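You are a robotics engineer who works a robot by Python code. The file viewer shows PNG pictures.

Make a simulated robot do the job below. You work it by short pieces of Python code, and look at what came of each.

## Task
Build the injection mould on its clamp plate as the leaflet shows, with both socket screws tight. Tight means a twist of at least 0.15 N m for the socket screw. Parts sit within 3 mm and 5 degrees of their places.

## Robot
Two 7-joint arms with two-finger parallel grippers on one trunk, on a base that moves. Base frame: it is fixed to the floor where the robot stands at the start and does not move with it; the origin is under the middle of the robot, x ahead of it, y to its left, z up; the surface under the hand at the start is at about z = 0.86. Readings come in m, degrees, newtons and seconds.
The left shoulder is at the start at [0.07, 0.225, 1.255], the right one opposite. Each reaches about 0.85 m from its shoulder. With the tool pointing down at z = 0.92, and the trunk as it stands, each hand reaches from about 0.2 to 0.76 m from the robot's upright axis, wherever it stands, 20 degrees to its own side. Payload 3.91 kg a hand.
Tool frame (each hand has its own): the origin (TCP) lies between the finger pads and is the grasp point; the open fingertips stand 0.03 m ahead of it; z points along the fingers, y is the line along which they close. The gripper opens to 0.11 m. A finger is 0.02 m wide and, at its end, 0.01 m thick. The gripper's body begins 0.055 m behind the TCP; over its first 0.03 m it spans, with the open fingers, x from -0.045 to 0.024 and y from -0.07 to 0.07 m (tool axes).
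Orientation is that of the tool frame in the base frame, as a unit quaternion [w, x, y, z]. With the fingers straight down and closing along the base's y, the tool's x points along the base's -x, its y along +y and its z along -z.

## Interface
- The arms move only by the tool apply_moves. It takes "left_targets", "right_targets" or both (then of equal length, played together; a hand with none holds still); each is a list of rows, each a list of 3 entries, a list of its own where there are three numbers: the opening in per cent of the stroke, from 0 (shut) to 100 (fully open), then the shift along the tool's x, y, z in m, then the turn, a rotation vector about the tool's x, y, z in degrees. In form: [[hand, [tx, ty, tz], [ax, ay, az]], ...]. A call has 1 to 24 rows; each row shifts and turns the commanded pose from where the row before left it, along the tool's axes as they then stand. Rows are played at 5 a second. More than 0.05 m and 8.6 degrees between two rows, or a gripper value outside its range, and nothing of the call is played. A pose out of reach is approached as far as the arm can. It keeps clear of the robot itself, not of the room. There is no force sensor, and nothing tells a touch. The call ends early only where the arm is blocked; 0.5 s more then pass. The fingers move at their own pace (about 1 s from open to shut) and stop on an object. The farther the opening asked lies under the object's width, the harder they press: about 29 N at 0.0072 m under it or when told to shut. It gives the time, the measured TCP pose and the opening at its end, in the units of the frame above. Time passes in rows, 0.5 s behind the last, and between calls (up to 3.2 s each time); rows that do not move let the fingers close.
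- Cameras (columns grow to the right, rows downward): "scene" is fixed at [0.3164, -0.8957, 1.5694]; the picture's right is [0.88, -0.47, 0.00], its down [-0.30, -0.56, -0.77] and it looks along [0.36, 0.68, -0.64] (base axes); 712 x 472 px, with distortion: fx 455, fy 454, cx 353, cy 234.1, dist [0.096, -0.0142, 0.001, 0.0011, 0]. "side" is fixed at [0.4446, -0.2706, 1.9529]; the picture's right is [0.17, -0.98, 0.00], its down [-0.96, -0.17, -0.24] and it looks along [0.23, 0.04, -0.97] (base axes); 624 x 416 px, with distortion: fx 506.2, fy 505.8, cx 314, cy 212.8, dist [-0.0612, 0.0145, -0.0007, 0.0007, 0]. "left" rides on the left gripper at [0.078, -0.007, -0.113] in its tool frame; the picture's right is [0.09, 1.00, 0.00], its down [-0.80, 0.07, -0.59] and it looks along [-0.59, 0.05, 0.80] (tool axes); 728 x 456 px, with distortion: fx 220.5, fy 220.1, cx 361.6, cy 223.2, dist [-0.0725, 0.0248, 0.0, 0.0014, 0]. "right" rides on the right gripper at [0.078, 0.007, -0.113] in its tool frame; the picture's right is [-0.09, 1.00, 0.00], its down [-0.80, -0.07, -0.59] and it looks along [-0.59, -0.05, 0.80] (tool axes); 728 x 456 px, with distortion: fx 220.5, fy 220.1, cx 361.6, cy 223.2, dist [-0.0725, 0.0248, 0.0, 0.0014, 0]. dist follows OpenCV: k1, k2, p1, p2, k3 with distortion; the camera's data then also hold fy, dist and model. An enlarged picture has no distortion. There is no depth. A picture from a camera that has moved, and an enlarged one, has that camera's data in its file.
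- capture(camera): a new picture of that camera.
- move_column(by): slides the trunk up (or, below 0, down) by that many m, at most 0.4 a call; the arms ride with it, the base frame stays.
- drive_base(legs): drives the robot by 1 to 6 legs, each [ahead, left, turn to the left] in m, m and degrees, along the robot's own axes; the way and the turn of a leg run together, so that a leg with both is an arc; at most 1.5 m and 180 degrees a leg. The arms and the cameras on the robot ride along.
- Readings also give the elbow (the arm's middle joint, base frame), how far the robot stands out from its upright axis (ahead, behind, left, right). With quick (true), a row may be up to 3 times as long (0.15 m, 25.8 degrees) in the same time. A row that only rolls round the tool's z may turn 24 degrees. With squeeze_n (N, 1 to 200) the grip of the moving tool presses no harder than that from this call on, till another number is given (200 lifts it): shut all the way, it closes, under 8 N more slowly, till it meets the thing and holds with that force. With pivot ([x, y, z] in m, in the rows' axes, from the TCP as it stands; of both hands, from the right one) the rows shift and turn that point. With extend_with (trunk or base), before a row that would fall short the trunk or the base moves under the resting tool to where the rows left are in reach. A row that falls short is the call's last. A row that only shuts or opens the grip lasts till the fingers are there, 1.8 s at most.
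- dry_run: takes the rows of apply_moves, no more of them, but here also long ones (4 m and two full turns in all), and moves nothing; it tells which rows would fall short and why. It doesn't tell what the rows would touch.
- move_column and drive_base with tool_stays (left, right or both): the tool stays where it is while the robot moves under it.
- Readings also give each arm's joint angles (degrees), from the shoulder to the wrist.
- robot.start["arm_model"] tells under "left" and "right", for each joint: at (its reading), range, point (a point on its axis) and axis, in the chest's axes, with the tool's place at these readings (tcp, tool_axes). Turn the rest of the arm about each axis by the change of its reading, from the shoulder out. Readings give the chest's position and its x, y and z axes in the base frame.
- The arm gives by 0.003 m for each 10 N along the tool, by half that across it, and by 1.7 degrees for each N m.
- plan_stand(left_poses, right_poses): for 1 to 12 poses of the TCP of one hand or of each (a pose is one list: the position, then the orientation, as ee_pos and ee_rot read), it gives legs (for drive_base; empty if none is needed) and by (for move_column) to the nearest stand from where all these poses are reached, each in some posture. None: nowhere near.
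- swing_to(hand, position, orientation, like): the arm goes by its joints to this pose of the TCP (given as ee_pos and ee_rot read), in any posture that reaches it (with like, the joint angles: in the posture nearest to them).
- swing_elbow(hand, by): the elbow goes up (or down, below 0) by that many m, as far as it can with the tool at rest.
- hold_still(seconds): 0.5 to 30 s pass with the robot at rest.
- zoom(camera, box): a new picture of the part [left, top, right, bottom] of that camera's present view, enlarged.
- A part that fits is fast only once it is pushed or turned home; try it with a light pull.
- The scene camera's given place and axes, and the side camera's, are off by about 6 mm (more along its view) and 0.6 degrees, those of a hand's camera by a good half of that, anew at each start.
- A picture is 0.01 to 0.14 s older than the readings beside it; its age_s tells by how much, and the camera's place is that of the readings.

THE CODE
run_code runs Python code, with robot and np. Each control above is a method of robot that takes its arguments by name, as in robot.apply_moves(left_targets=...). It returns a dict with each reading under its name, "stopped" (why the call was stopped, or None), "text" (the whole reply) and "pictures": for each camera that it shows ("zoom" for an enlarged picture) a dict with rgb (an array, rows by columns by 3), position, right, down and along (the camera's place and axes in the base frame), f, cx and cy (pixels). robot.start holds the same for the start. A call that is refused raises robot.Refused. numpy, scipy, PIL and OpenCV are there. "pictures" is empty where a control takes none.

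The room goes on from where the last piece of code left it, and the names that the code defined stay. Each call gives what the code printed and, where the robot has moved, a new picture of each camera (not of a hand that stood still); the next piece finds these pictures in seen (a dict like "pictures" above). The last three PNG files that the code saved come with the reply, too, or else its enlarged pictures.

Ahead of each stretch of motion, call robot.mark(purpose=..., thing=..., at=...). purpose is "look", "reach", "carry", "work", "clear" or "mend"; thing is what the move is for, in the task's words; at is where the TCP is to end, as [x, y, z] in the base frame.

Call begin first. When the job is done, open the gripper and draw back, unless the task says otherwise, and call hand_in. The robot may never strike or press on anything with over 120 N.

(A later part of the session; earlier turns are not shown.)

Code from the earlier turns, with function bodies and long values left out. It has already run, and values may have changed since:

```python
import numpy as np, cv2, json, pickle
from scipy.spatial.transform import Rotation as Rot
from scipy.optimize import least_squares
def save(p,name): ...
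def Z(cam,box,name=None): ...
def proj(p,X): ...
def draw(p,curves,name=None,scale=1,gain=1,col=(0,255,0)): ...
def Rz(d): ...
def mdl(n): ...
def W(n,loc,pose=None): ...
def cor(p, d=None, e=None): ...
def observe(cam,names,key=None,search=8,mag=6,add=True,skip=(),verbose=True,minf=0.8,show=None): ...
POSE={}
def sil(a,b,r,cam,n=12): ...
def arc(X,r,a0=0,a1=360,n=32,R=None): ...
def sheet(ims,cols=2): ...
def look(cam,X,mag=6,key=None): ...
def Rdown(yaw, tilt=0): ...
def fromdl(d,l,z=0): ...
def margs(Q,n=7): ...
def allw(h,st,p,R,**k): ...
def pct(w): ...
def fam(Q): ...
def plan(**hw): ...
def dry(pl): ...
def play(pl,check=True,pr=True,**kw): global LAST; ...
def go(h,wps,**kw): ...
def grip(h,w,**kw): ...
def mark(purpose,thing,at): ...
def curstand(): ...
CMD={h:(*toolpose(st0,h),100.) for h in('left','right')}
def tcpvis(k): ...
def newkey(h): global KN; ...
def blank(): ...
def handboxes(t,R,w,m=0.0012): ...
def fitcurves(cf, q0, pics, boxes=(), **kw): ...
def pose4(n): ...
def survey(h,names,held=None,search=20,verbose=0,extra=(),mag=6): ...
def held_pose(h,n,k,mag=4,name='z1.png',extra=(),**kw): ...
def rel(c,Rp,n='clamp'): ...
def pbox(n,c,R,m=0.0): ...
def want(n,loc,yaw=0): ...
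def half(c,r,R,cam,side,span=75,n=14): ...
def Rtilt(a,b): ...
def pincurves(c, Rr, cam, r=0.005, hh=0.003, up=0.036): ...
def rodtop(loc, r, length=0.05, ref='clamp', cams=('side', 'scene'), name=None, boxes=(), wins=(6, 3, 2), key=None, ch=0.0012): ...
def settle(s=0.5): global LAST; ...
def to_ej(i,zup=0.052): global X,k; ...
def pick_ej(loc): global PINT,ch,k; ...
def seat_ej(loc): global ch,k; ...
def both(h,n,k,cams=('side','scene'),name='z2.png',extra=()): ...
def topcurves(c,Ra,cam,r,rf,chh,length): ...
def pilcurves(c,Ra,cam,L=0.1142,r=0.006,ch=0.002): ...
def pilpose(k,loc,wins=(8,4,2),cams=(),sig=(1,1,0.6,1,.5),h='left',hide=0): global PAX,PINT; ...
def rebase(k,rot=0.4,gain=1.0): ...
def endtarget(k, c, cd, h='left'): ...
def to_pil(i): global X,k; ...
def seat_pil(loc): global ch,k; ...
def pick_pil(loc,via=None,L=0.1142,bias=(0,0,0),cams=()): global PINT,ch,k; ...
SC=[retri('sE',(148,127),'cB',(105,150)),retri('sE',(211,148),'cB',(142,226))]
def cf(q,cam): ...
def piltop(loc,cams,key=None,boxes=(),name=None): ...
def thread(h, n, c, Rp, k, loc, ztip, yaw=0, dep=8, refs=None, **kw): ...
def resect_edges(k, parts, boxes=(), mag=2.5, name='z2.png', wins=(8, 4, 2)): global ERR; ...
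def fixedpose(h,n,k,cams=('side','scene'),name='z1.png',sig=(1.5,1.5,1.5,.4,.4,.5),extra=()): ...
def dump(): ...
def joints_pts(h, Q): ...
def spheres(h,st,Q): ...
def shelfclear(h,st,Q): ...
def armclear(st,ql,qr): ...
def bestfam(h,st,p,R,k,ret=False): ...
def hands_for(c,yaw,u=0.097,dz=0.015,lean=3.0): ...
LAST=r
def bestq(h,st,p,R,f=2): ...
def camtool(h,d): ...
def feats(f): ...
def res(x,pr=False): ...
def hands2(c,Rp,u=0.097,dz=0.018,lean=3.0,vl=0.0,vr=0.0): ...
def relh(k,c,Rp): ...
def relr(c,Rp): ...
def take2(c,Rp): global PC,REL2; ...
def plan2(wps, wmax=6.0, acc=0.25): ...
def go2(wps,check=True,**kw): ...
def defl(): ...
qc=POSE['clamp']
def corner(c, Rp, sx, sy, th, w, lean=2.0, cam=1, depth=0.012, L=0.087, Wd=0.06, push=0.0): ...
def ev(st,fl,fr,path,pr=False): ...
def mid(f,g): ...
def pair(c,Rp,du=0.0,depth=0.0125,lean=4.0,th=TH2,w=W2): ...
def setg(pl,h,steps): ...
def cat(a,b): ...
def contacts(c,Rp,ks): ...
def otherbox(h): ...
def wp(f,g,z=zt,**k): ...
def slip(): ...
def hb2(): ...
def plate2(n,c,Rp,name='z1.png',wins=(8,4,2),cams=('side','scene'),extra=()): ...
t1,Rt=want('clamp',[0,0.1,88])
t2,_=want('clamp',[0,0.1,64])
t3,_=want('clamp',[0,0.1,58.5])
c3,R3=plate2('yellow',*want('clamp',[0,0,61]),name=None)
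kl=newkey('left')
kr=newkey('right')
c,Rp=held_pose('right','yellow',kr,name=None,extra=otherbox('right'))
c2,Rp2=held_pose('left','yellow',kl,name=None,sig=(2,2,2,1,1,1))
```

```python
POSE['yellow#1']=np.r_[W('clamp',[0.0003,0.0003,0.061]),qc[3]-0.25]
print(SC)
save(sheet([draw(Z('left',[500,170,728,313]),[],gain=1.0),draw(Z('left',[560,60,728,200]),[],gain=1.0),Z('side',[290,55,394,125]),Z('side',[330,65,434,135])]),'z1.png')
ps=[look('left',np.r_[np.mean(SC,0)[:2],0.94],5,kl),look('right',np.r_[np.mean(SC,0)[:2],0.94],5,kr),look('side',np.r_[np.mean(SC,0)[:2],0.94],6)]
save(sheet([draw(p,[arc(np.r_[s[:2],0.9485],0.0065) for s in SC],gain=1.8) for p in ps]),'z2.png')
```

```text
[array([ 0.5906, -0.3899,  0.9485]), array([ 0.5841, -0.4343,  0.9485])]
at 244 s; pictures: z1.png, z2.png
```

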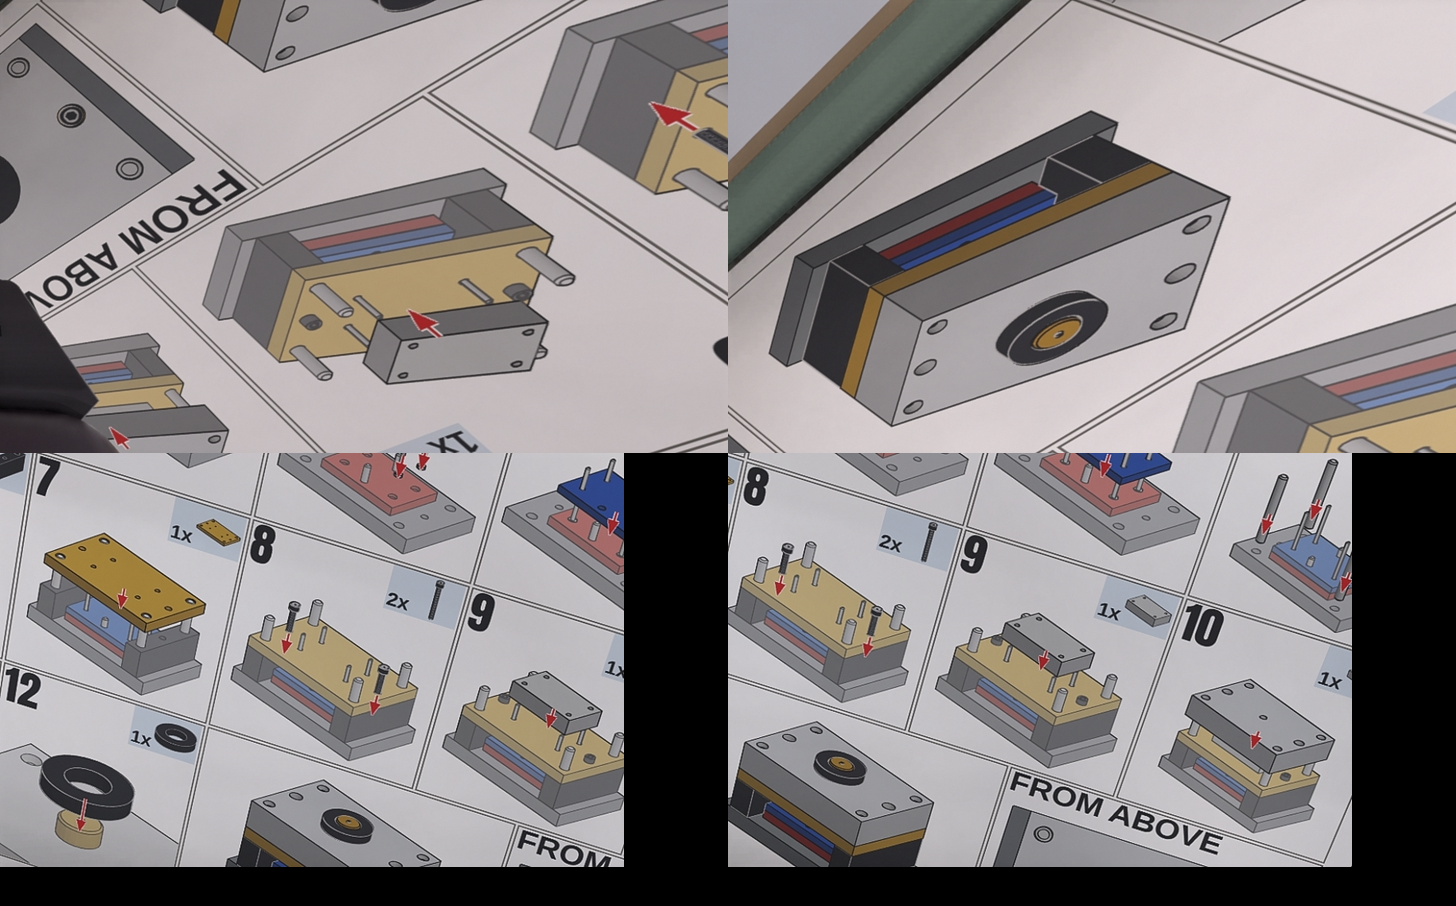

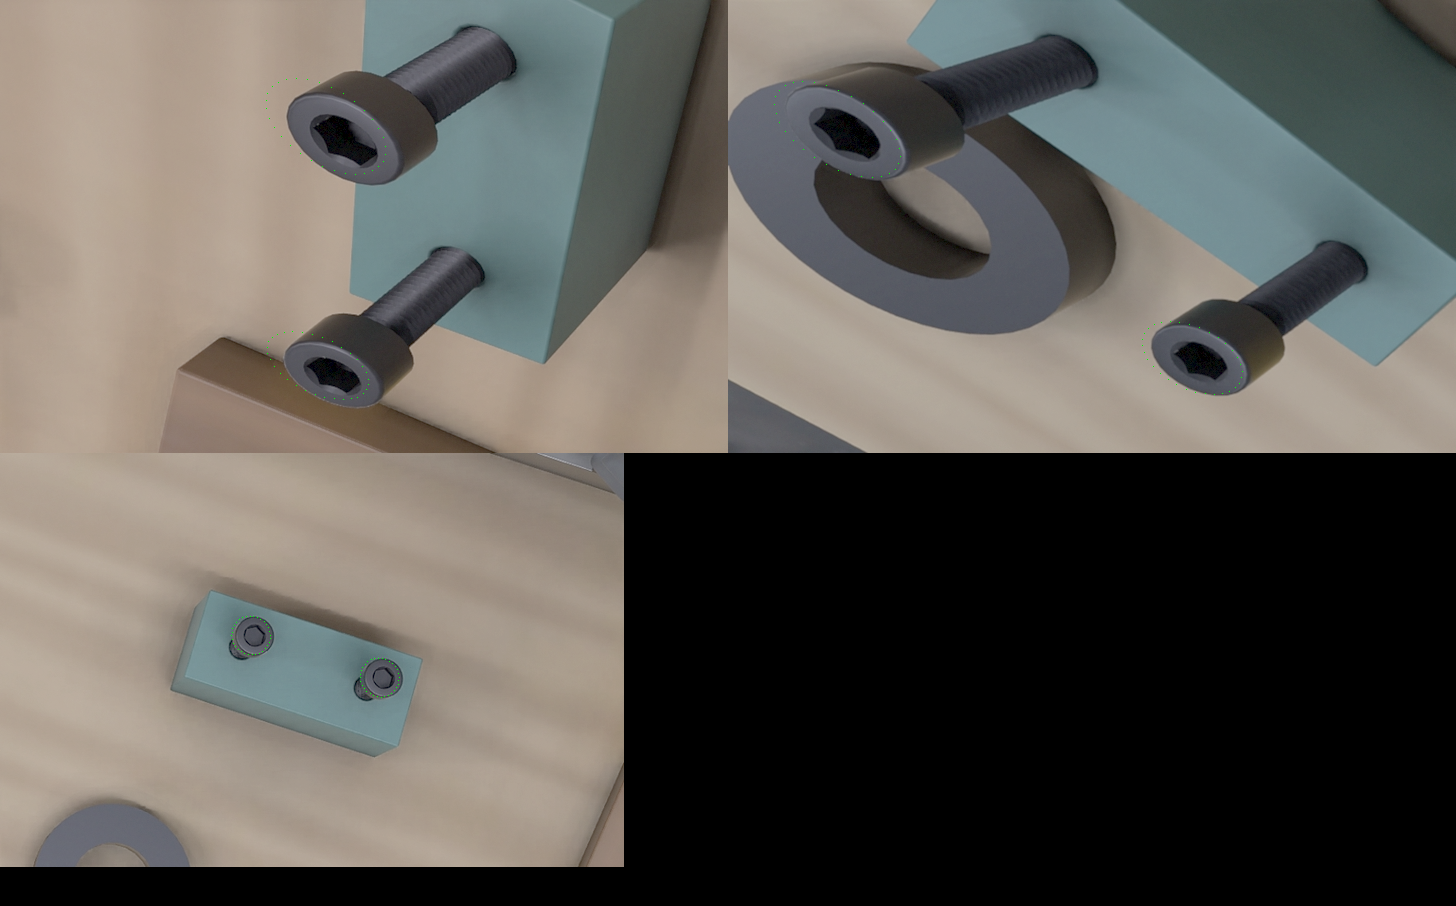

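```python
st=curstand(); Rc_=Rz(qc[3])
for d_,l_,z_ in((0.55,-0.54,1.05),(0.52,-0.52,1.04),(0.5,-0.56,1.04),(0.47,-0.5,1.04)):
    P=fromdl(d_,l_,z_); qr,mr=bestq('right',st,P,Rdown(-135))
    if qr is None: print(d_,l_,'none'); continue
    o=[]
    for X in (SC[1]+[0,0,0.023],SC[1]+[0,0,0.13],W('clamp',[0.074,0,0.1]),W('clamp',[0.074,0,0.18])):
        ql,ml=bestq('left',st,X,Rdown(-20)); o+=[ml,1e3*armclear(st,ql,qr)]
    print(d_,l_,np.round(qr),round(mr),np.round(shelfclear('right',st,qr[None])*1e3),np.round(o))
for X in (W('clamp',[-0.074,0,0.1]),W('clamp',[0.074,0,0.1]),W('clamp',[-0.074,0,0.18])):
    Q=allw('left',st,X,Rdown(-20)); Q=Q[fam(Q)==2]; print(np.round(Q[margs(Q,6).argmax()]),Q[:,6].min(),Q[:,6].max())
```

```text
0.55 -0.54 [ 130.   36. -123.  126.  -66.   21.  -67.] 18 [75.] [ 24. 100.  23.  94.  17. 127.  14. 129.]
0.52 -0.52 [ 123.   37. -115.  132.  -70.   17.  -61.] 12 [111.] [ 24.  95.  23.  92.  17. 142.  14. 139.]
0.5 -0.56 [ 122.   48. -113.  137.  -76.   15.  -67.] 7 [105.] [ 24. 140.  23. 133.  17. 181.  14. 176.]
0.47 -0.5 [111.  38. -99. 140. -80.  14. -51.] 4 [148.] [ 24. 109.  23. 107.  17. 167.  14. 162.]
[ 110.   20. -128.   72.  -66.   27.  140.] 128.95090857749346 152.98197781646536
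[ 105.   -6. -130.   49.  -66.   38.  146.] 129.3859019867313 164.30007121550273
[ 121.   18. -132.   74.  -68.   37.  140.] 130.82158334000144 151.1724578472522
at 244 s; pictures: none, as the robot has not moved
```

```python
wl=[];wr=[]
for h,w_,sx in(('left',wl,-1),('right',wr,1)):
    p,R,g=CMD[h]; p1=p+Rc_@[sx*0.011,-0.0015,0.0]; p2=p1+Rc_@[sx*0.006,-0.005,0.006]; p3=np.r_[p2[:2],1.04]
    w_+=[dict(p=p1,v=0.005,b=0.002),dict(p=p2,v=0.01,b=0.004),dict(p=p3,v=0.035,b=0.012)]
hov=SC[0]+[0,0,0.023+0.022]
wl+=[dict(p=np.r_[hov[:2],1.035],R=Rdown(-45),b=0.03),dict(p=hov,v=0.025)]
Pk=fromdl(0.555,-0.52,1.05); wr+=[dict(p=wr[-1]['p']*0.2+Pk*0.8,R=Rdown(-130),b=0.02),dict(p=Pk)]
pl=plan(left=wl,right=wr); n=len(pl['left'])
i0=[i for i,p in enumerate(pl['left']) if p[0][2]>1.03][0]+1
setg(pl,'left',{i0:pct(0.030)}); setg(pl,'right',{})
for i,p in enumerate(pl['left']): print(i,np.round(Rc_.T@(p[0]-qc[:3])*1e3),np.round(Rc_.T@(pl['right'][i][0]-qc[:3])*1e3))
print(dry(pl))
first={h:pl[h][:i0] for h in pl}
mark('clear','yellow plate',wl[2]['p'])
play(first,check=False,pr=False) if False else None
```

```text
0 [-76. -38.  79.] [ 77. -42.  79.]
1 [-81. -39.  79.] [ 82. -42.  79.]
2 [-86. -42.  83.] [ 87. -46.  83.]
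3 [-88. -44.  95.] [ 89. -48.  95.]
4 [-88. -44. 122.] [ 89. -48. 122.]
5 [-85. -53. 146.] [ 94. -59. 148.]
6 [-74. -81. 145.] [111. -98. 149.]
7 [ -64. -111.  144.] [ 128. -138.  151.]
8 [ -53. -140.  143.] [ 146. -177.  153.]
9 [ -46. -159.  132.] [ 162. -214.  155.]
10 [ -44. -165.  111.] [ 173. -240.  156.]
11 [ -44. -165.  101.] [ 178. -250.  157.]
every row is in reach
at 244 s; pictures: scene, side
```

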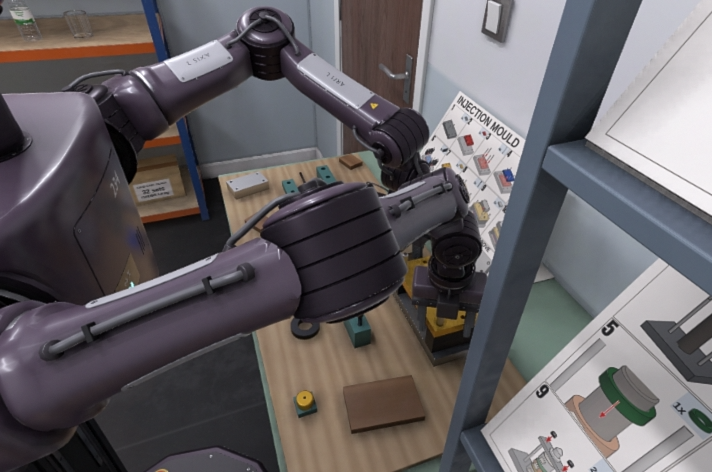

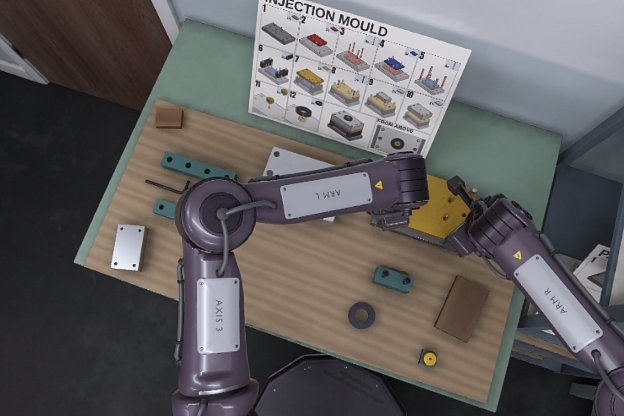

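```python
mark('clear','yellow plate',wl[2]['p'])
for w_ in (wl,wr): w_[2]['b']=0; w_[2]['p'][2]=1.036
play(plan(left=wl[:3],right=wr[:3]),pr=False)
mark('reach','socket screw',SC[0]+[0,0,0.023])
pl=plan(left=wl[3:],right=wr[3:]); setg(pl,'left',{1:pct(0.030)})
play(pl); settle()
kl=survey('left',['yellow#1','top'],search=20,verbose=1)
observe('side',['yellow#1'],search=8,add=False); observe('scene',['yellow#1'],search=8,add=False); blank()
```

```text
7 rows left p [ 590.1 -387.9  993.7] yaw -45.18 tilt [0.3  0.12] w 30.1 | meas-cmd [-0.5  2.   0.2] [ 0.12 -0.3  -0.18] q [113, 32, -117, 113, -69, 11, 141]
right p [ 472.2 -594.7 1051.8] yaw -129.95 tilt [ 0.3  -0.11] w 60.4 | meas-cmd [-0.4  1.2  1.8] [-0.11 -0.3   0.05] q [129, 32, -121, 125, -65, 21, -69]
t 249.1 base [0.1428, -0.3673, -17.8] chest [0.146, -0.3702, 1.2616] stopped None
left top 1 off [-0.62 -0.01] d 12.92 0.19 0.94 
left top 3 off [ 0.18 -0.01] d 13.04 0.14 0.97 
left top 5 off [-0.23 -0.03] d 14.73 0.15 0.95 
left top 6 off [-0.44 -0.7 ] d 10.55 0.23 0.98 
resect l103 4 [-1.45 -0.94  0.82] [ 0.11 -0.08  0.04] rms 0.19
side yellow#1 0 off [-0.21 -0.09] d 13.09 0.12 0.86 
side yellow#1 1 off [-0.96  0.01] d 13.24 0.16 0.95 
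side yellow#1 2 off [-0.05  0.25] d 13.19 0.10 0.89 
side yellow#1 3 off [-0.94  0.45] d 13.03 0.12 0.89 
side yellow#1 4 off [-0.27  0.14] d 8.88 0.08 1.00 
side yellow#1 5 off [-1.14  0.28] d 8.85 0.09 1.00 
side yellow#1 6 off [-0.4   0.05] d 6.68 0.07 0.97 
side yellow#1 7 off [-0.85  0.18] d 6.68 0.07 0.95 
side yellow#1 8 off [-0.25  0.2 ] d 6.70 0.06 0.98 
side yellow#1 9 off [-0.87  0.33] d 6.66 0.07 0.97 
scene yellow#1 0 off [-0.09  0.22] d 13.01 0.12 0.94 
scene yellow#1 2 off [-0.09  0.59] d 12.91 0.11 0.94 
scene yellow#1 3 off [-0.79  0.68] d 13.10 0.13 0.97 
scene yellow#1 4 off [-0.14  0.37] d 8.73 0.08 1.00 
scene yellow#1 5 off [-0.94  0.4 ] d 8.78 0.09 1.00 
scene yellow#1 6 off [-0.34  0.29] d 6.51 0.08 0.97 
scene yellow#1 7 off [-0.68  0.32] d 6.55 0.07 0.95 
scene yellow#1 8 off [-0.33  0.49] d 6.50 0.08 0.95 
scene yellow#1 9 off [-0.72  0.52] d 6.53 0.07 0.95
at 250 s; pictures: scene, right, left, side, z1.png
```

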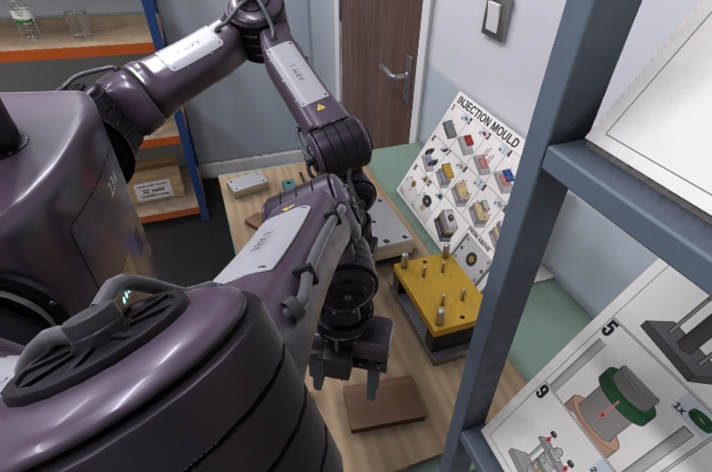

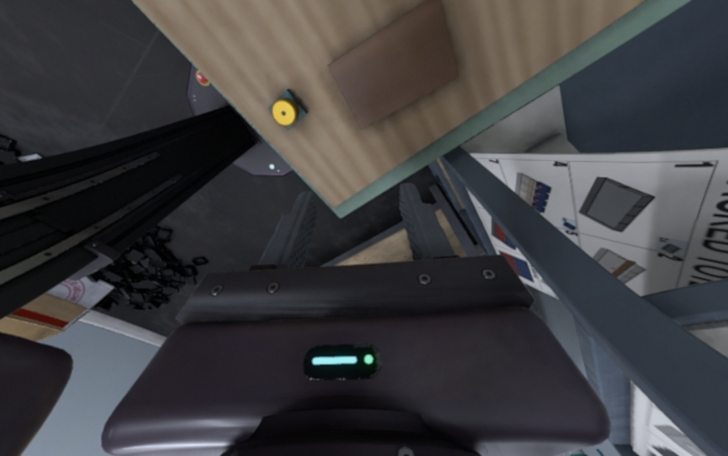

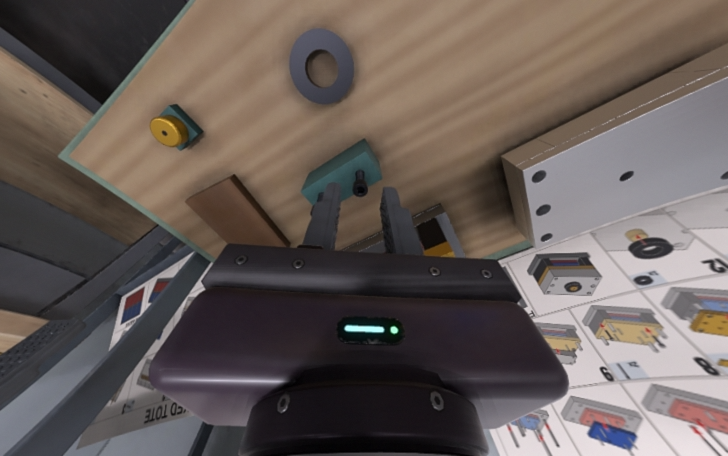

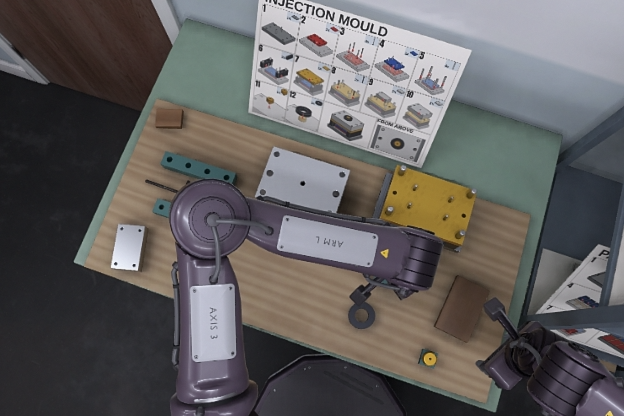

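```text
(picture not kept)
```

```python
open('lib17.py','w').write('''
def refit(n,cams=('side','scene'),search=8,fixz=True):
    ob=sum([observe(c,[n],search=search,add=False,verbose=0) for c in cams],[]); q0=POSE[n].copy()
    def res(x):
        q=q0+np.r_[x[:3]*1e-3,x[3]]; return np.r_[np.concatenate([proj(cor(o['p']),W(n,mdl(n)[o['i'],:3],q))[0]-o['uv'] for o in ob]),x[2]*(10 if fixz else 0.05)]
    s=least_squares(res,np.zeros(4),loss='cauchy',f_scale=0.5); POSE[n]=q0+np.r_[s.x[:3]*1e-3,s.x[3]]; print(n,len(ob),'moved',np.round(s.x,2),'rms',np.sqrt((res(s.x)**2).mean()).round(2))
def screwcurves(c,Ra,cam,shank=(0.012,0.028),hh=0.008,r=0.0065,tip=None):
    z=Ra[:,2]; C=[half(c-z*0.0003,r-0.0001,Ra,cam,'far',80,24),half(c-z*(hh-0.0002),r-0.00005,Ra,cam,'near',80,24)]+sil(c-z*0.0015,c-z*(hh-0.0015),r,cam,6)
    if shank: C+=sil(c-z*shank[0],c-z*shank[1],0.004,cam,18)
    if tip: C.append(half(c-z*tip,0.0037,Ra,cam,'near',60,14))
    return C
def crop(p,X,curves,scale=2,size=450,gain=1.6):
    u,v=proj(p,X)[0]; im=draw(p,curves,scale=scale,gain=gain); s=size//2; u=int(np.clip(scale*u,s,im.shape[1]-s)); v=int(np.clip(scale*v,s,im.shape[0]-s)); return im[v-s:v+s,u-s:u+s]
def fitscrew(c0,P,hb=(),R0=np.eye(3),sig=(2,2,2,1.5,1.5),wins=(12,6,3,2),name='z1.png',scale=2,**k):
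    f=lambda q,cam:screwcurves(c0+q[:3]/1e3,Rtilt(q[3],q[4])@R0,cam,**k)
    q=fitcurves(f,np.zeros(5),P,hb,wins=wins,sig=sig,ming=2); c=c0+q[:3]/1e3
    if name: save(sheet([crop(p,c-[0,0,0.01],f(q,p['position']),scale) for p in P],cols=3),name)
    return c,Rtilt(q[3],q[4])@R0
''')
exec(open('lib17.py').read())
refit('yellow#1'); rel(*pose4('yellow#1'))
t,R=tcpvis(kl); hb=handboxes(t,R,LAST['left_grip_width'])
c_,Ra=fitscrew(SC[0]-[0,0,0.001],[look('left',SC[0]-[0,0,0.01],6,kl),ps[2]],hb); print(np.round(c_*1e3,2),'in tool',np.round(R.T@(c_-t)*1e3,2))
```

```text
yellow#1 19 moved [-0.65  0.24  0.2  -0.3 ] rms 0.35
rel to clamp [ 0.16 -0.38 61.2 ] yaw -0.55 tilt [0. 0.]
fit [ 0.05 -1.06  1.36  0.39 -0.32] sd [0.12 0.1  0.19 0.63 0.52] inl [(84, 96), (22, 39)]
[ 590.67 -390.92  948.91] in tool [-3.15 -0.5  44.79]
at 250 s; pictures: z1.png
```

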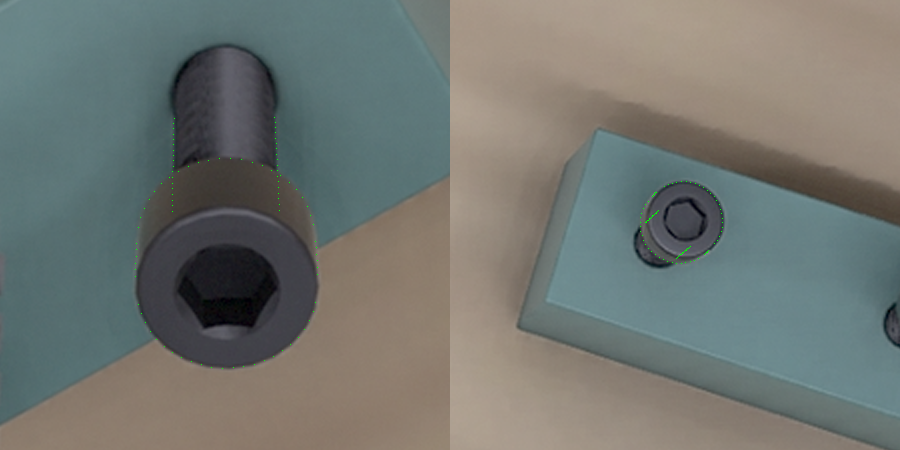

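```python
rebase(kl,rot=0.3); S0=c_.copy()
tg=S0+[0,0,0.0228]; mark('reach','socket screw',tg)
go('left',[dict(p=np.r_[tg[:2],tg[2]+0.012],R=Rdown(-45),v=0.01,b=0.004),dict(p=tg,v=0.008)],pr=False); grip('left',0.0)
kl=survey('left',['top'],search=20,verbose=0); t,R=tcpvis(kl); hb=handboxes(t,R,LAST['left_grip_width'],m=0)
c_,Ra=fitscrew(t+R@[0,0,0.0228],[look('left',S0-[0,0,0.01],6,kl)],hb,sig=(1,1,1,1,1)); print(np.round(c_*1e3,2),'in tool',np.round(R.T@(c_-t)*1e3,2))
```

```text
vis-cmd [-2.15  1.45  0.15] [ 0.1  -0.43 -0.23]
1 rows left p [ 592.7 -391.7  970.3] yaw -44.77 tilt [0.34 0.23] w 12.2 | meas-cmd [ 2.  -0.8 -1.4] [ 0.23 -0.34  0.23] q [110, 31, -118, 111, -68, 9, 141]
t 251.6 base [0.1428, -0.3673, -17.8] chest [0.146, -0.3703, 1.2616] stopped None
resect l104 4 [-0.28 -0.1  -0.01] [ 0.03 -0.02  0.05] rms 0.07
fit [-1.84  1.55  1.34 -0.21  0.41] sd [0.14 0.11 0.23 0.57 0.44] inl [(66, 77)]
[ 590.21 -390.5   950.22] in tool [ 2.4  -0.19 21.45]
at 252 s; pictures: scene, left, side, z1.png
```

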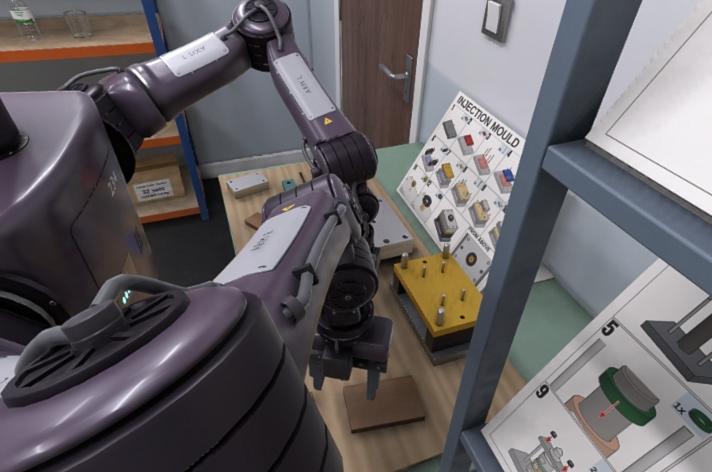

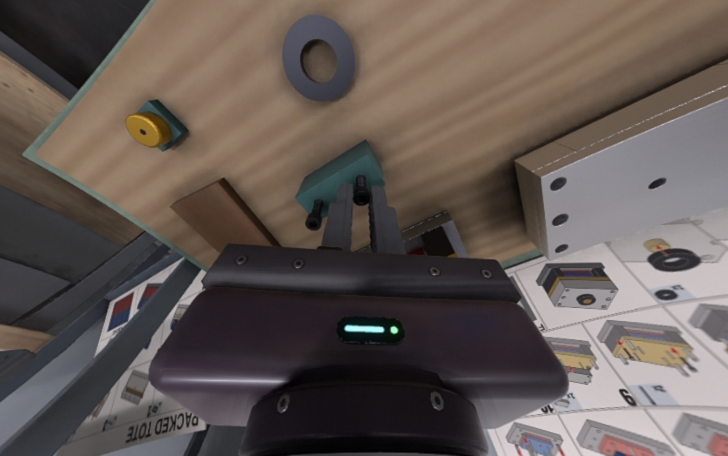

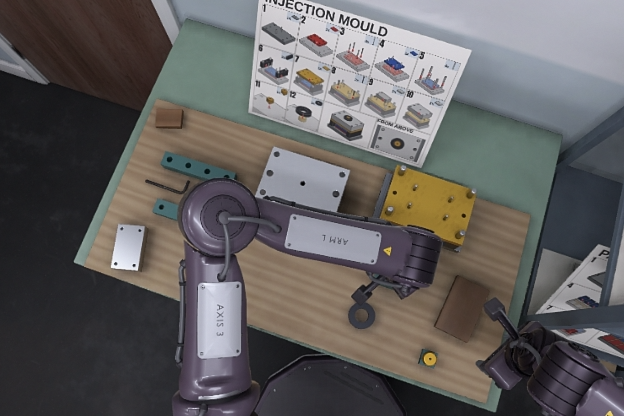

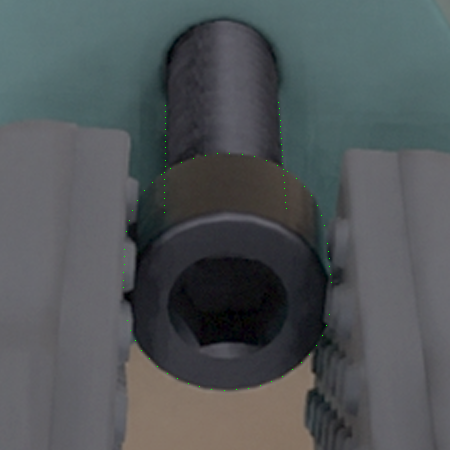

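```python
rebase(kl,rot=0.3)
HL=W('yellow#1',[-0.074,0,0]); HR=W('yellow#1',[0.074,0,0]); SL=0.078
ST=np.array([0.0019,-0.0001,0.022])   # head's top in the tool
Rg=Rdown(-10); p0=CMD['left'][0]
tg=HL+[0,0,0.008+SL]-Rg@ST
mark('carry','socket screw',tg-[0,0,0.069])
go('left',[dict(p=p0+[0,0,0.05],v=0.025),dict(p=np.r_[p0[:2],1.075],b=0.03),dict(p=np.r_[tg[:2]*0.75+p0[:2]*0.25,1.112],R=Rdown(-16),b=0.04),dict(p=np.r_[tg[:2],1.108],R=Rg,b=0.012),dict(p=tg,v=0.022)]); settle()
kl=survey('left',['yellow#1'],search=20,verbose=1); t,R=tcpvis(kl); hb=handboxes(t,R,0.0138,m=0)
c0=t+R@ST; P=[look('left',c0-[0,0,0.03],5,kl),look('scene',c0-[0,0,0.045],6)]
c_,Ra=fitscrew(c0,P,hb,sig=(1,1,1,1,1),shank=(0.014,0.07),tip=SL-0.0003); tip=c_-Ra[:,2]*SL
print('in tool',np.round(R.T@(c_-t)*1e3,2),'lean',np.round(np.degrees(Ra[:2,2]),2),'tip off hole',np.round((tip-HL)*1e3,2))
save(sheet([draw(p,screwcurves(c_,Ra,p['position'],shank=(0.014,0.07),tip=SL-0.0003),gain=1.5,scale=2)[:,300:-300] for p in P]),'z1.png')
```

```text
vis-cmd [ 1.24 -1.21 -0.03] [ 0.19 -0.33  0.31]
12 rows left p [ 760.8 -384.1 1063.4] yaw -10.10 tilt [0. 0.] w 12.1 | meas-cmd [0.7 1.3 1.2] [ 0.   0.  -0.1] q [118, 20, -127, 72, -72, 32, 147]
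t 255.0 base [0.1428, -0.3673, -17.8] chest [0.1482, -0.371, 1.2587] stopped None
left yellow#1 1 off [-0.45  1.24] d 13.11 0.11 0.98 
left yellow#1 2 off [-0.42  0.83] d 13.11 0.20 0.88 
left yellow#1 3 off [-0.29  1.16] d 13.09 0.18 0.95 
left yellow#1 4 off [-0.58  0.91] d 8.95 0.10 0.95 
left yellow#1 5 off [-0.47  1.32] d 8.86 0.16 1.00 
left yellow#1 6 off [-0.62  1.04] d 6.62 0.10 1.00 
left yellow#1 7 off [-0.45  1.2 ] d 6.68 0.08 1.00 
left yellow#1 8 off [-0.47  1.  ] d 6.68 0.11 0.97 
left yellow#1 9 off [-0.41  1.13] d 6.68 0.09 0.98 
resect l105 9 [ 0.22 -0.71  0.43] [-0.03 -0.04 -0.04] rms 0.19
fit [-0.14 -0.08 -0.14 -0.04  0.45] sd [0.04 0.02 0.06 0.03 0.03] inl [(94, 110), (44, 67)]
in tool [ 2.02 -0.21 22.14] lean [-0.04  0.45] tip off hole [-0.3   0.09  8.82]
at 256 s; pictures: scene, left, side, z1.png
```

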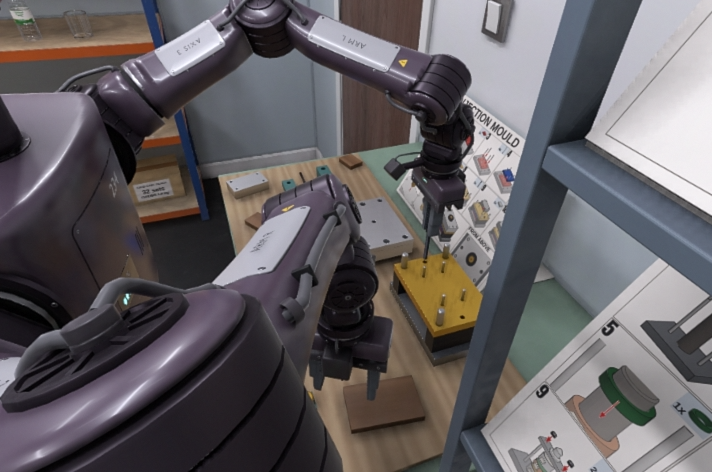

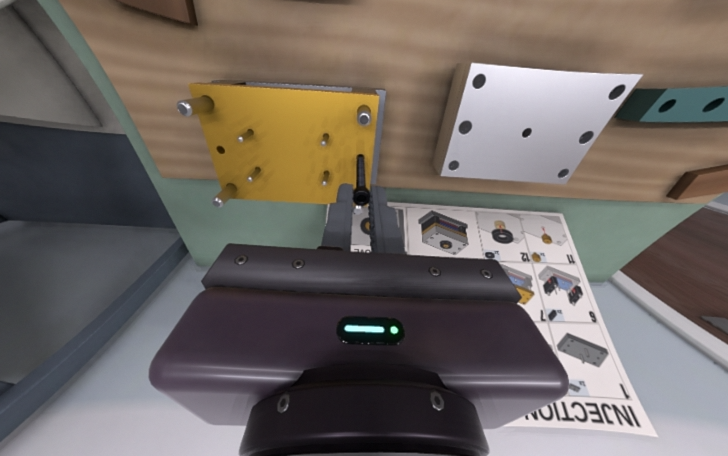

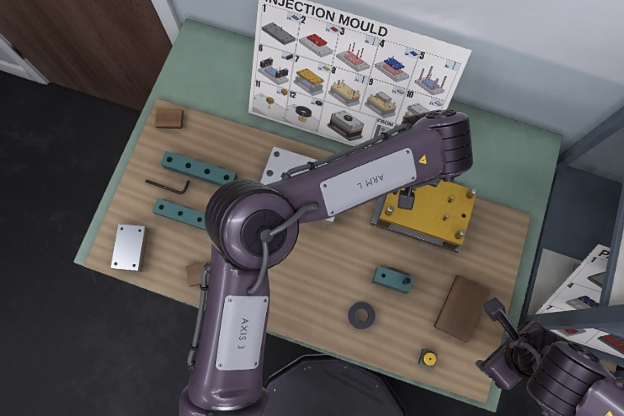

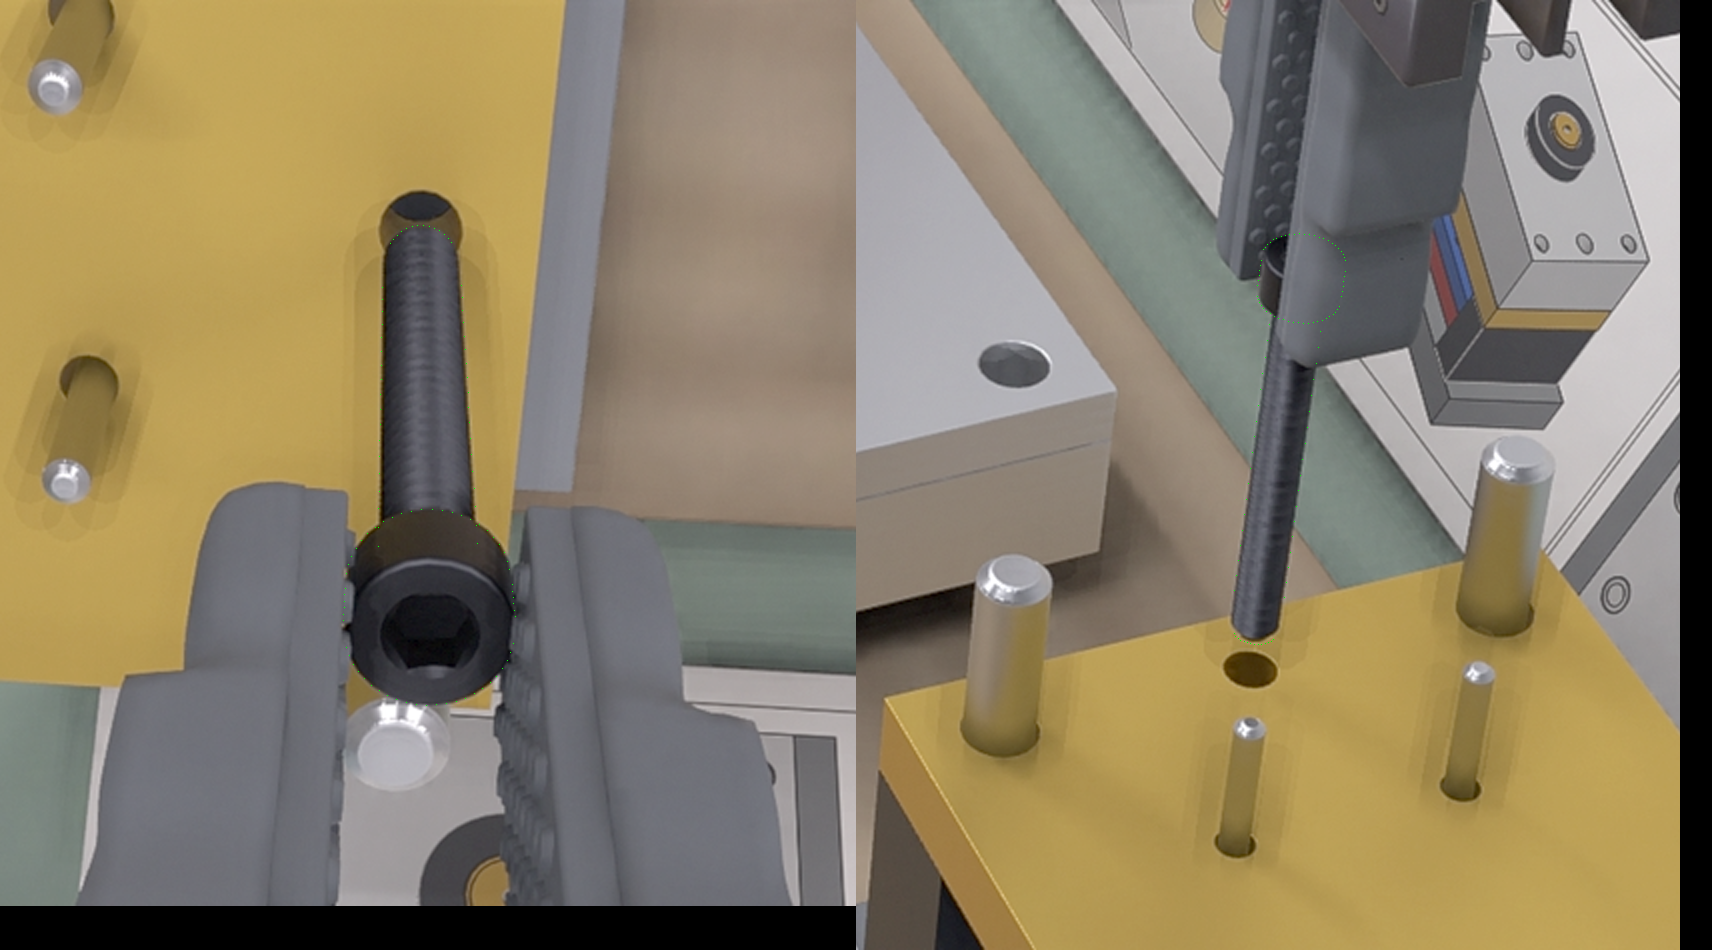

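```python
open('lib18.py','w').write('''
def screwheld(H,search=14,show=True):
    global kl,ST,SAX
    kl=survey('left',['yellow#1'],search=search,verbose=0); t,R=tcpvis(kl); hb=handboxes(t,R,0.0138,m=0); c0=t+R@ST
    L=min(c0[2]-H[2]-0.003,0.07); free=c0[2]-SL>H[2]+0.002; kw=dict(shank=(0.012,L) if L>0.014 else None,tip=SL-0.0003 if free else None); hb.append(pbox('yellow',*pose4('yellow#1')))
    X=c0-[0,0,L/2]; P=[look('left',X,5,kl),look('scene',X,6)]
    c,Ra=fitscrew(c0,P,hb,sig=(1,1,1,1,1),name=None,wins=(8,4,2),**kw); ST=R.T@(c-t); SAX=Ra; z=Ra[:,2]; s=min((c[2]-H[2])/z[2],SL)
    print('in tool',np.round(ST*1e3,2),'lean',np.round(np.degrees(z[:2]),2),'axis off hole',np.round((c-z*s-H)[:2]*1e3,2),'head top above plate %.2f'%((c[2]-H[2])*1e3))
    if show: save(sheet([draw(p,screwcurves(c,Ra,p['position'],**kw),gain=1.5,scale=2)[:,300:-300] for p in P]),'z1.png')
    return c,Ra
''')
exec(open('lib18.py').read()); ST=R.T@(c_-t)
def screwto(c,Ra,H,h):
    # commanded pose that puts the head's top h above the hole, upright
    dR=Rot.from_rotvec(np.cross(Ra[:,2],[0,0,1.])).as_matrix(); p,R,g=CMD['left']; return H+[0,0,h]+dR@(p-c),dR@R
rebase(kl,rot=0.0)
p1,R1=screwto(c_,Ra,HL,SL+0.005); p2,_=screwto(c_,Ra,HL,SL-0.008)
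go('left',[dict(p=p1,R=R1,v=0.003),dict(p=p2,v=0.004)]); settle(); c_,Ra=screwheld(HL); rebase(kl,rot=0.0)
```

```text
vis-cmd [-0.21  0.8   0.96] [-0.05  0.02 -0.15]
5 rows left p [ 760.  -386.9 1044.5] yaw -10.10 tilt [0.04 0.46] w 12.1 | meas-cmd [-0.2 -1.4 -1.9] [ 0.   -0.08 -0.1 ] q [115, 20, -127, 72, -71, 31, 148]
t 256.9 base [0.1428, -0.3673, -17.8] chest [0.1483, -0.371, 1.2587] stopped None
resect l106 9 [ 0.07 -0.52 -0.09] [-0.04 -0.03 -0.06] rms 0.37
fit [ 0.13  0.01 -0.24  0.07 -0.01] sd [0.05 0.02 0.08 0.08 0.03] inl [(83, 96), (50, 52)]
in tool [ 1.9  -0.17 22.38] lean [ 0.07 -0.01] axis off hole [-0.17 -0.96] head top above plate 68.21
vis-cmd [-0.27 -0.99 -1.54] [-0.04 -0.09 -0.14]
at 257 s; pictures: scene, left, side, z1.png
```

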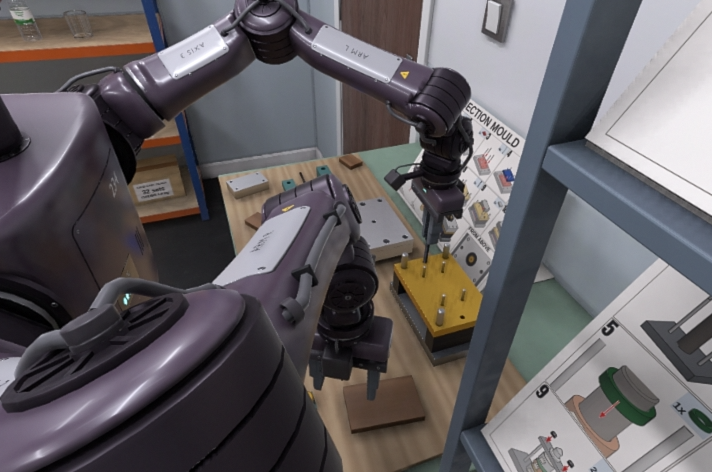

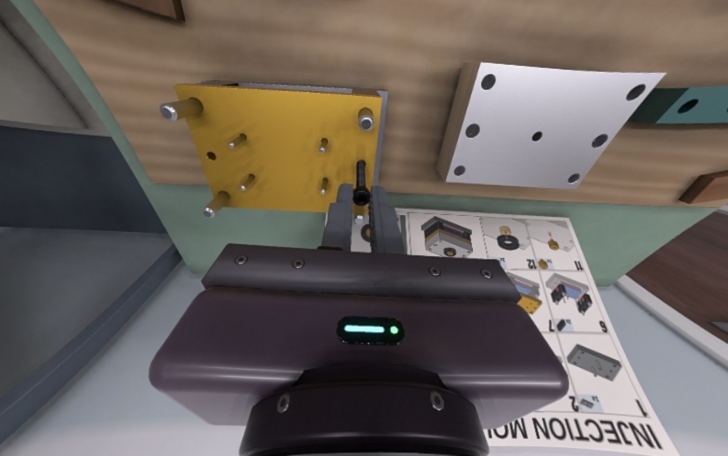

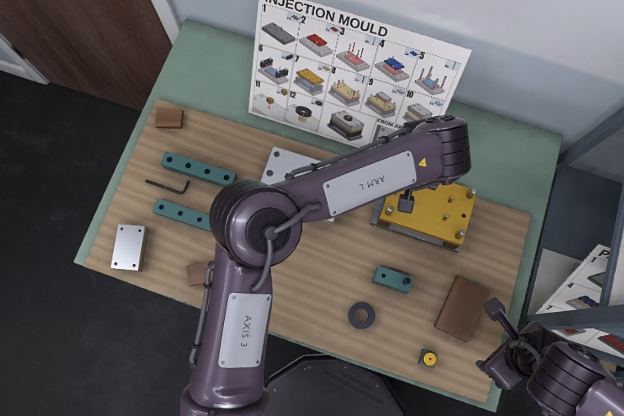

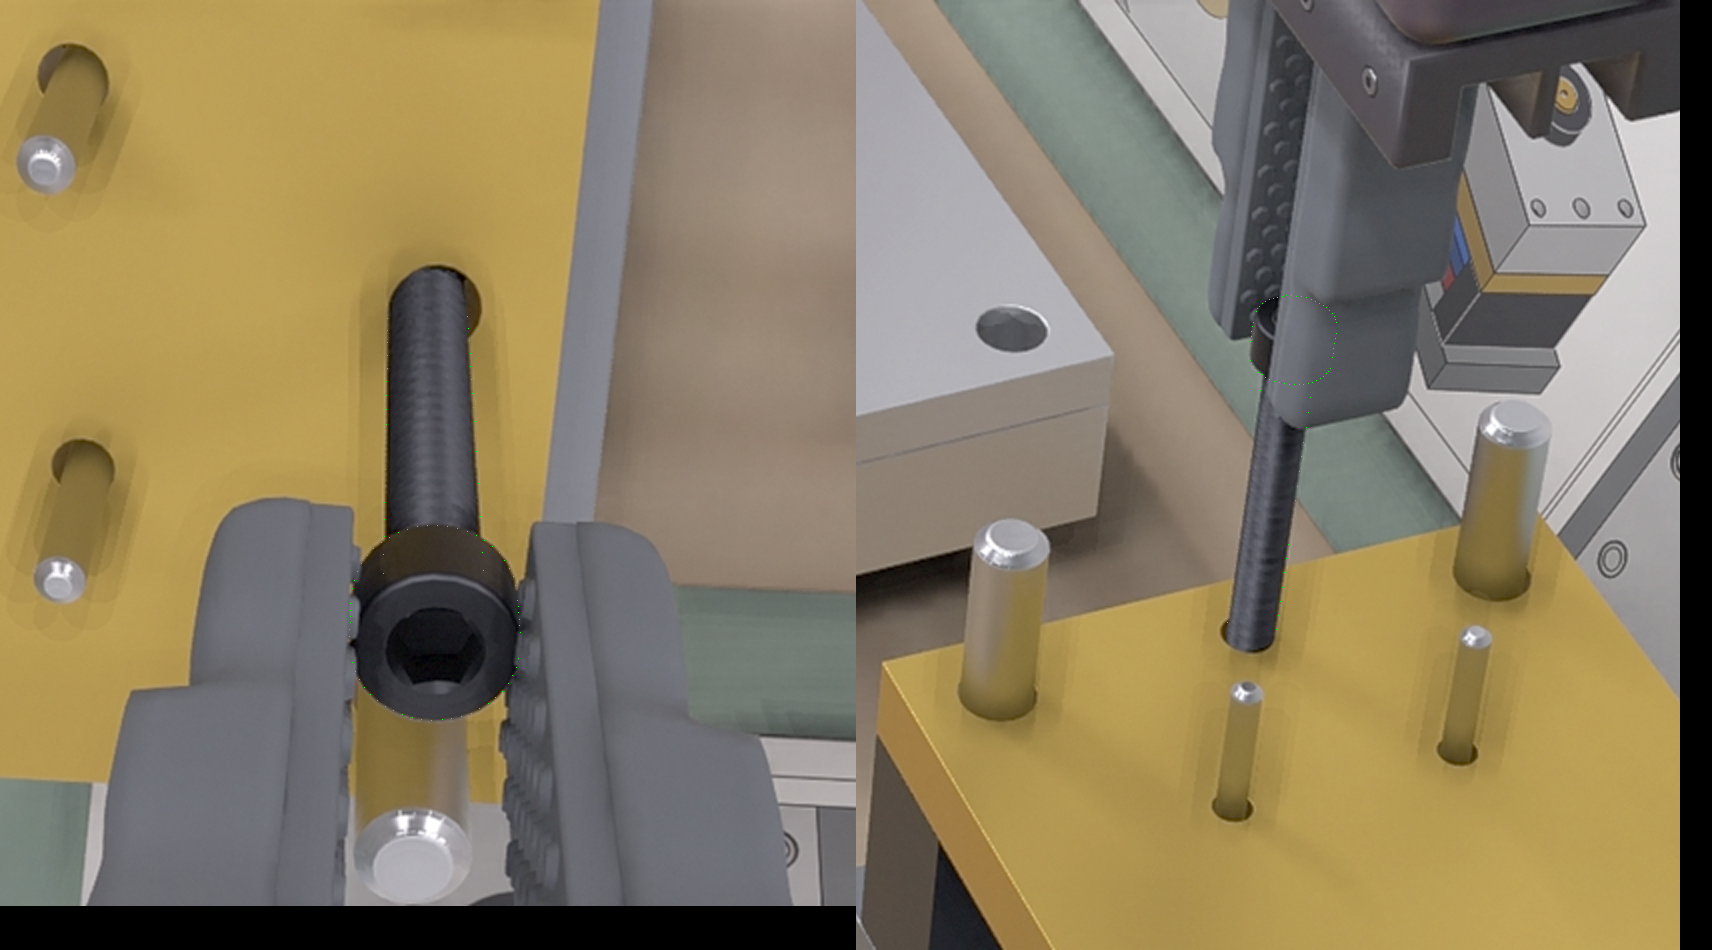

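```python
refit('yellow#1'); rel(*pose4('yellow#1')); HL=W('yellow#1',[-0.074,0,0]); HR=W('yellow#1',[0.074,0,0])
AL=(HL+W('clamp',[-0.074,0,0.061]))/2; print(np.round((HL-AL)*1e3,2))
p1,R1=screwto(c_,Ra,AL,0.064); p2,_=screwto(c_,Ra,AL,0.022); p3,_=screwto(c_,Ra,AL,0.0155)
mark('carry','socket screw',p3)
go('left',[dict(p=p1,R=R1,v=0.004),dict(p=p2,v=0.009),dict(p=p3,v=0.003)]); settle(); c_,Ra=screwheld(AL); t,R=tcpvis(kl); print('vis-cmd',np.round((t-CMD['left'][0])*1e3,2))
```

```text
yellow#1 15 moved [ 0.02  0.03 -0.    0.02] rms 0.17
rel to clamp [ 0.12 -0.36 61.2 ] yaw -0.54 tilt [0. 0.]
[ 0.16 -0.09  0.1 ]
9 rows left p [ 759.  -384.5  991.4] yaw -10.10 tilt [0.04 0.46] w 12.1 | meas-cmd [-0.9  0.9 -0.6] [ 0.02 -0.01 -0.1 ] q [109, 21, -125, 72, -69, 25, 148]
t 259.4 base [0.1428, -0.3673, -17.8] chest [0.1482, -0.371, 1.2582] stopped None
resect l107 8 [-0.68 -0.91  0.72] [0.   0.   0.08] rms 0.25
fit [-0.14 -0.    0.28  0.54  0.06] sd [0.07 0.04 0.08 0.71 0.46] inl [(51, 60), (16, 20)]
in tool [ 2.04 -0.2  22.1 ] lean [0.54 0.06] axis off hole [-0.76  0.03] head top above plate 16.41
vis-cmd [-0.44  0.04  0.63]
at 260 s; pictures: scene, left, side, z1.png
```

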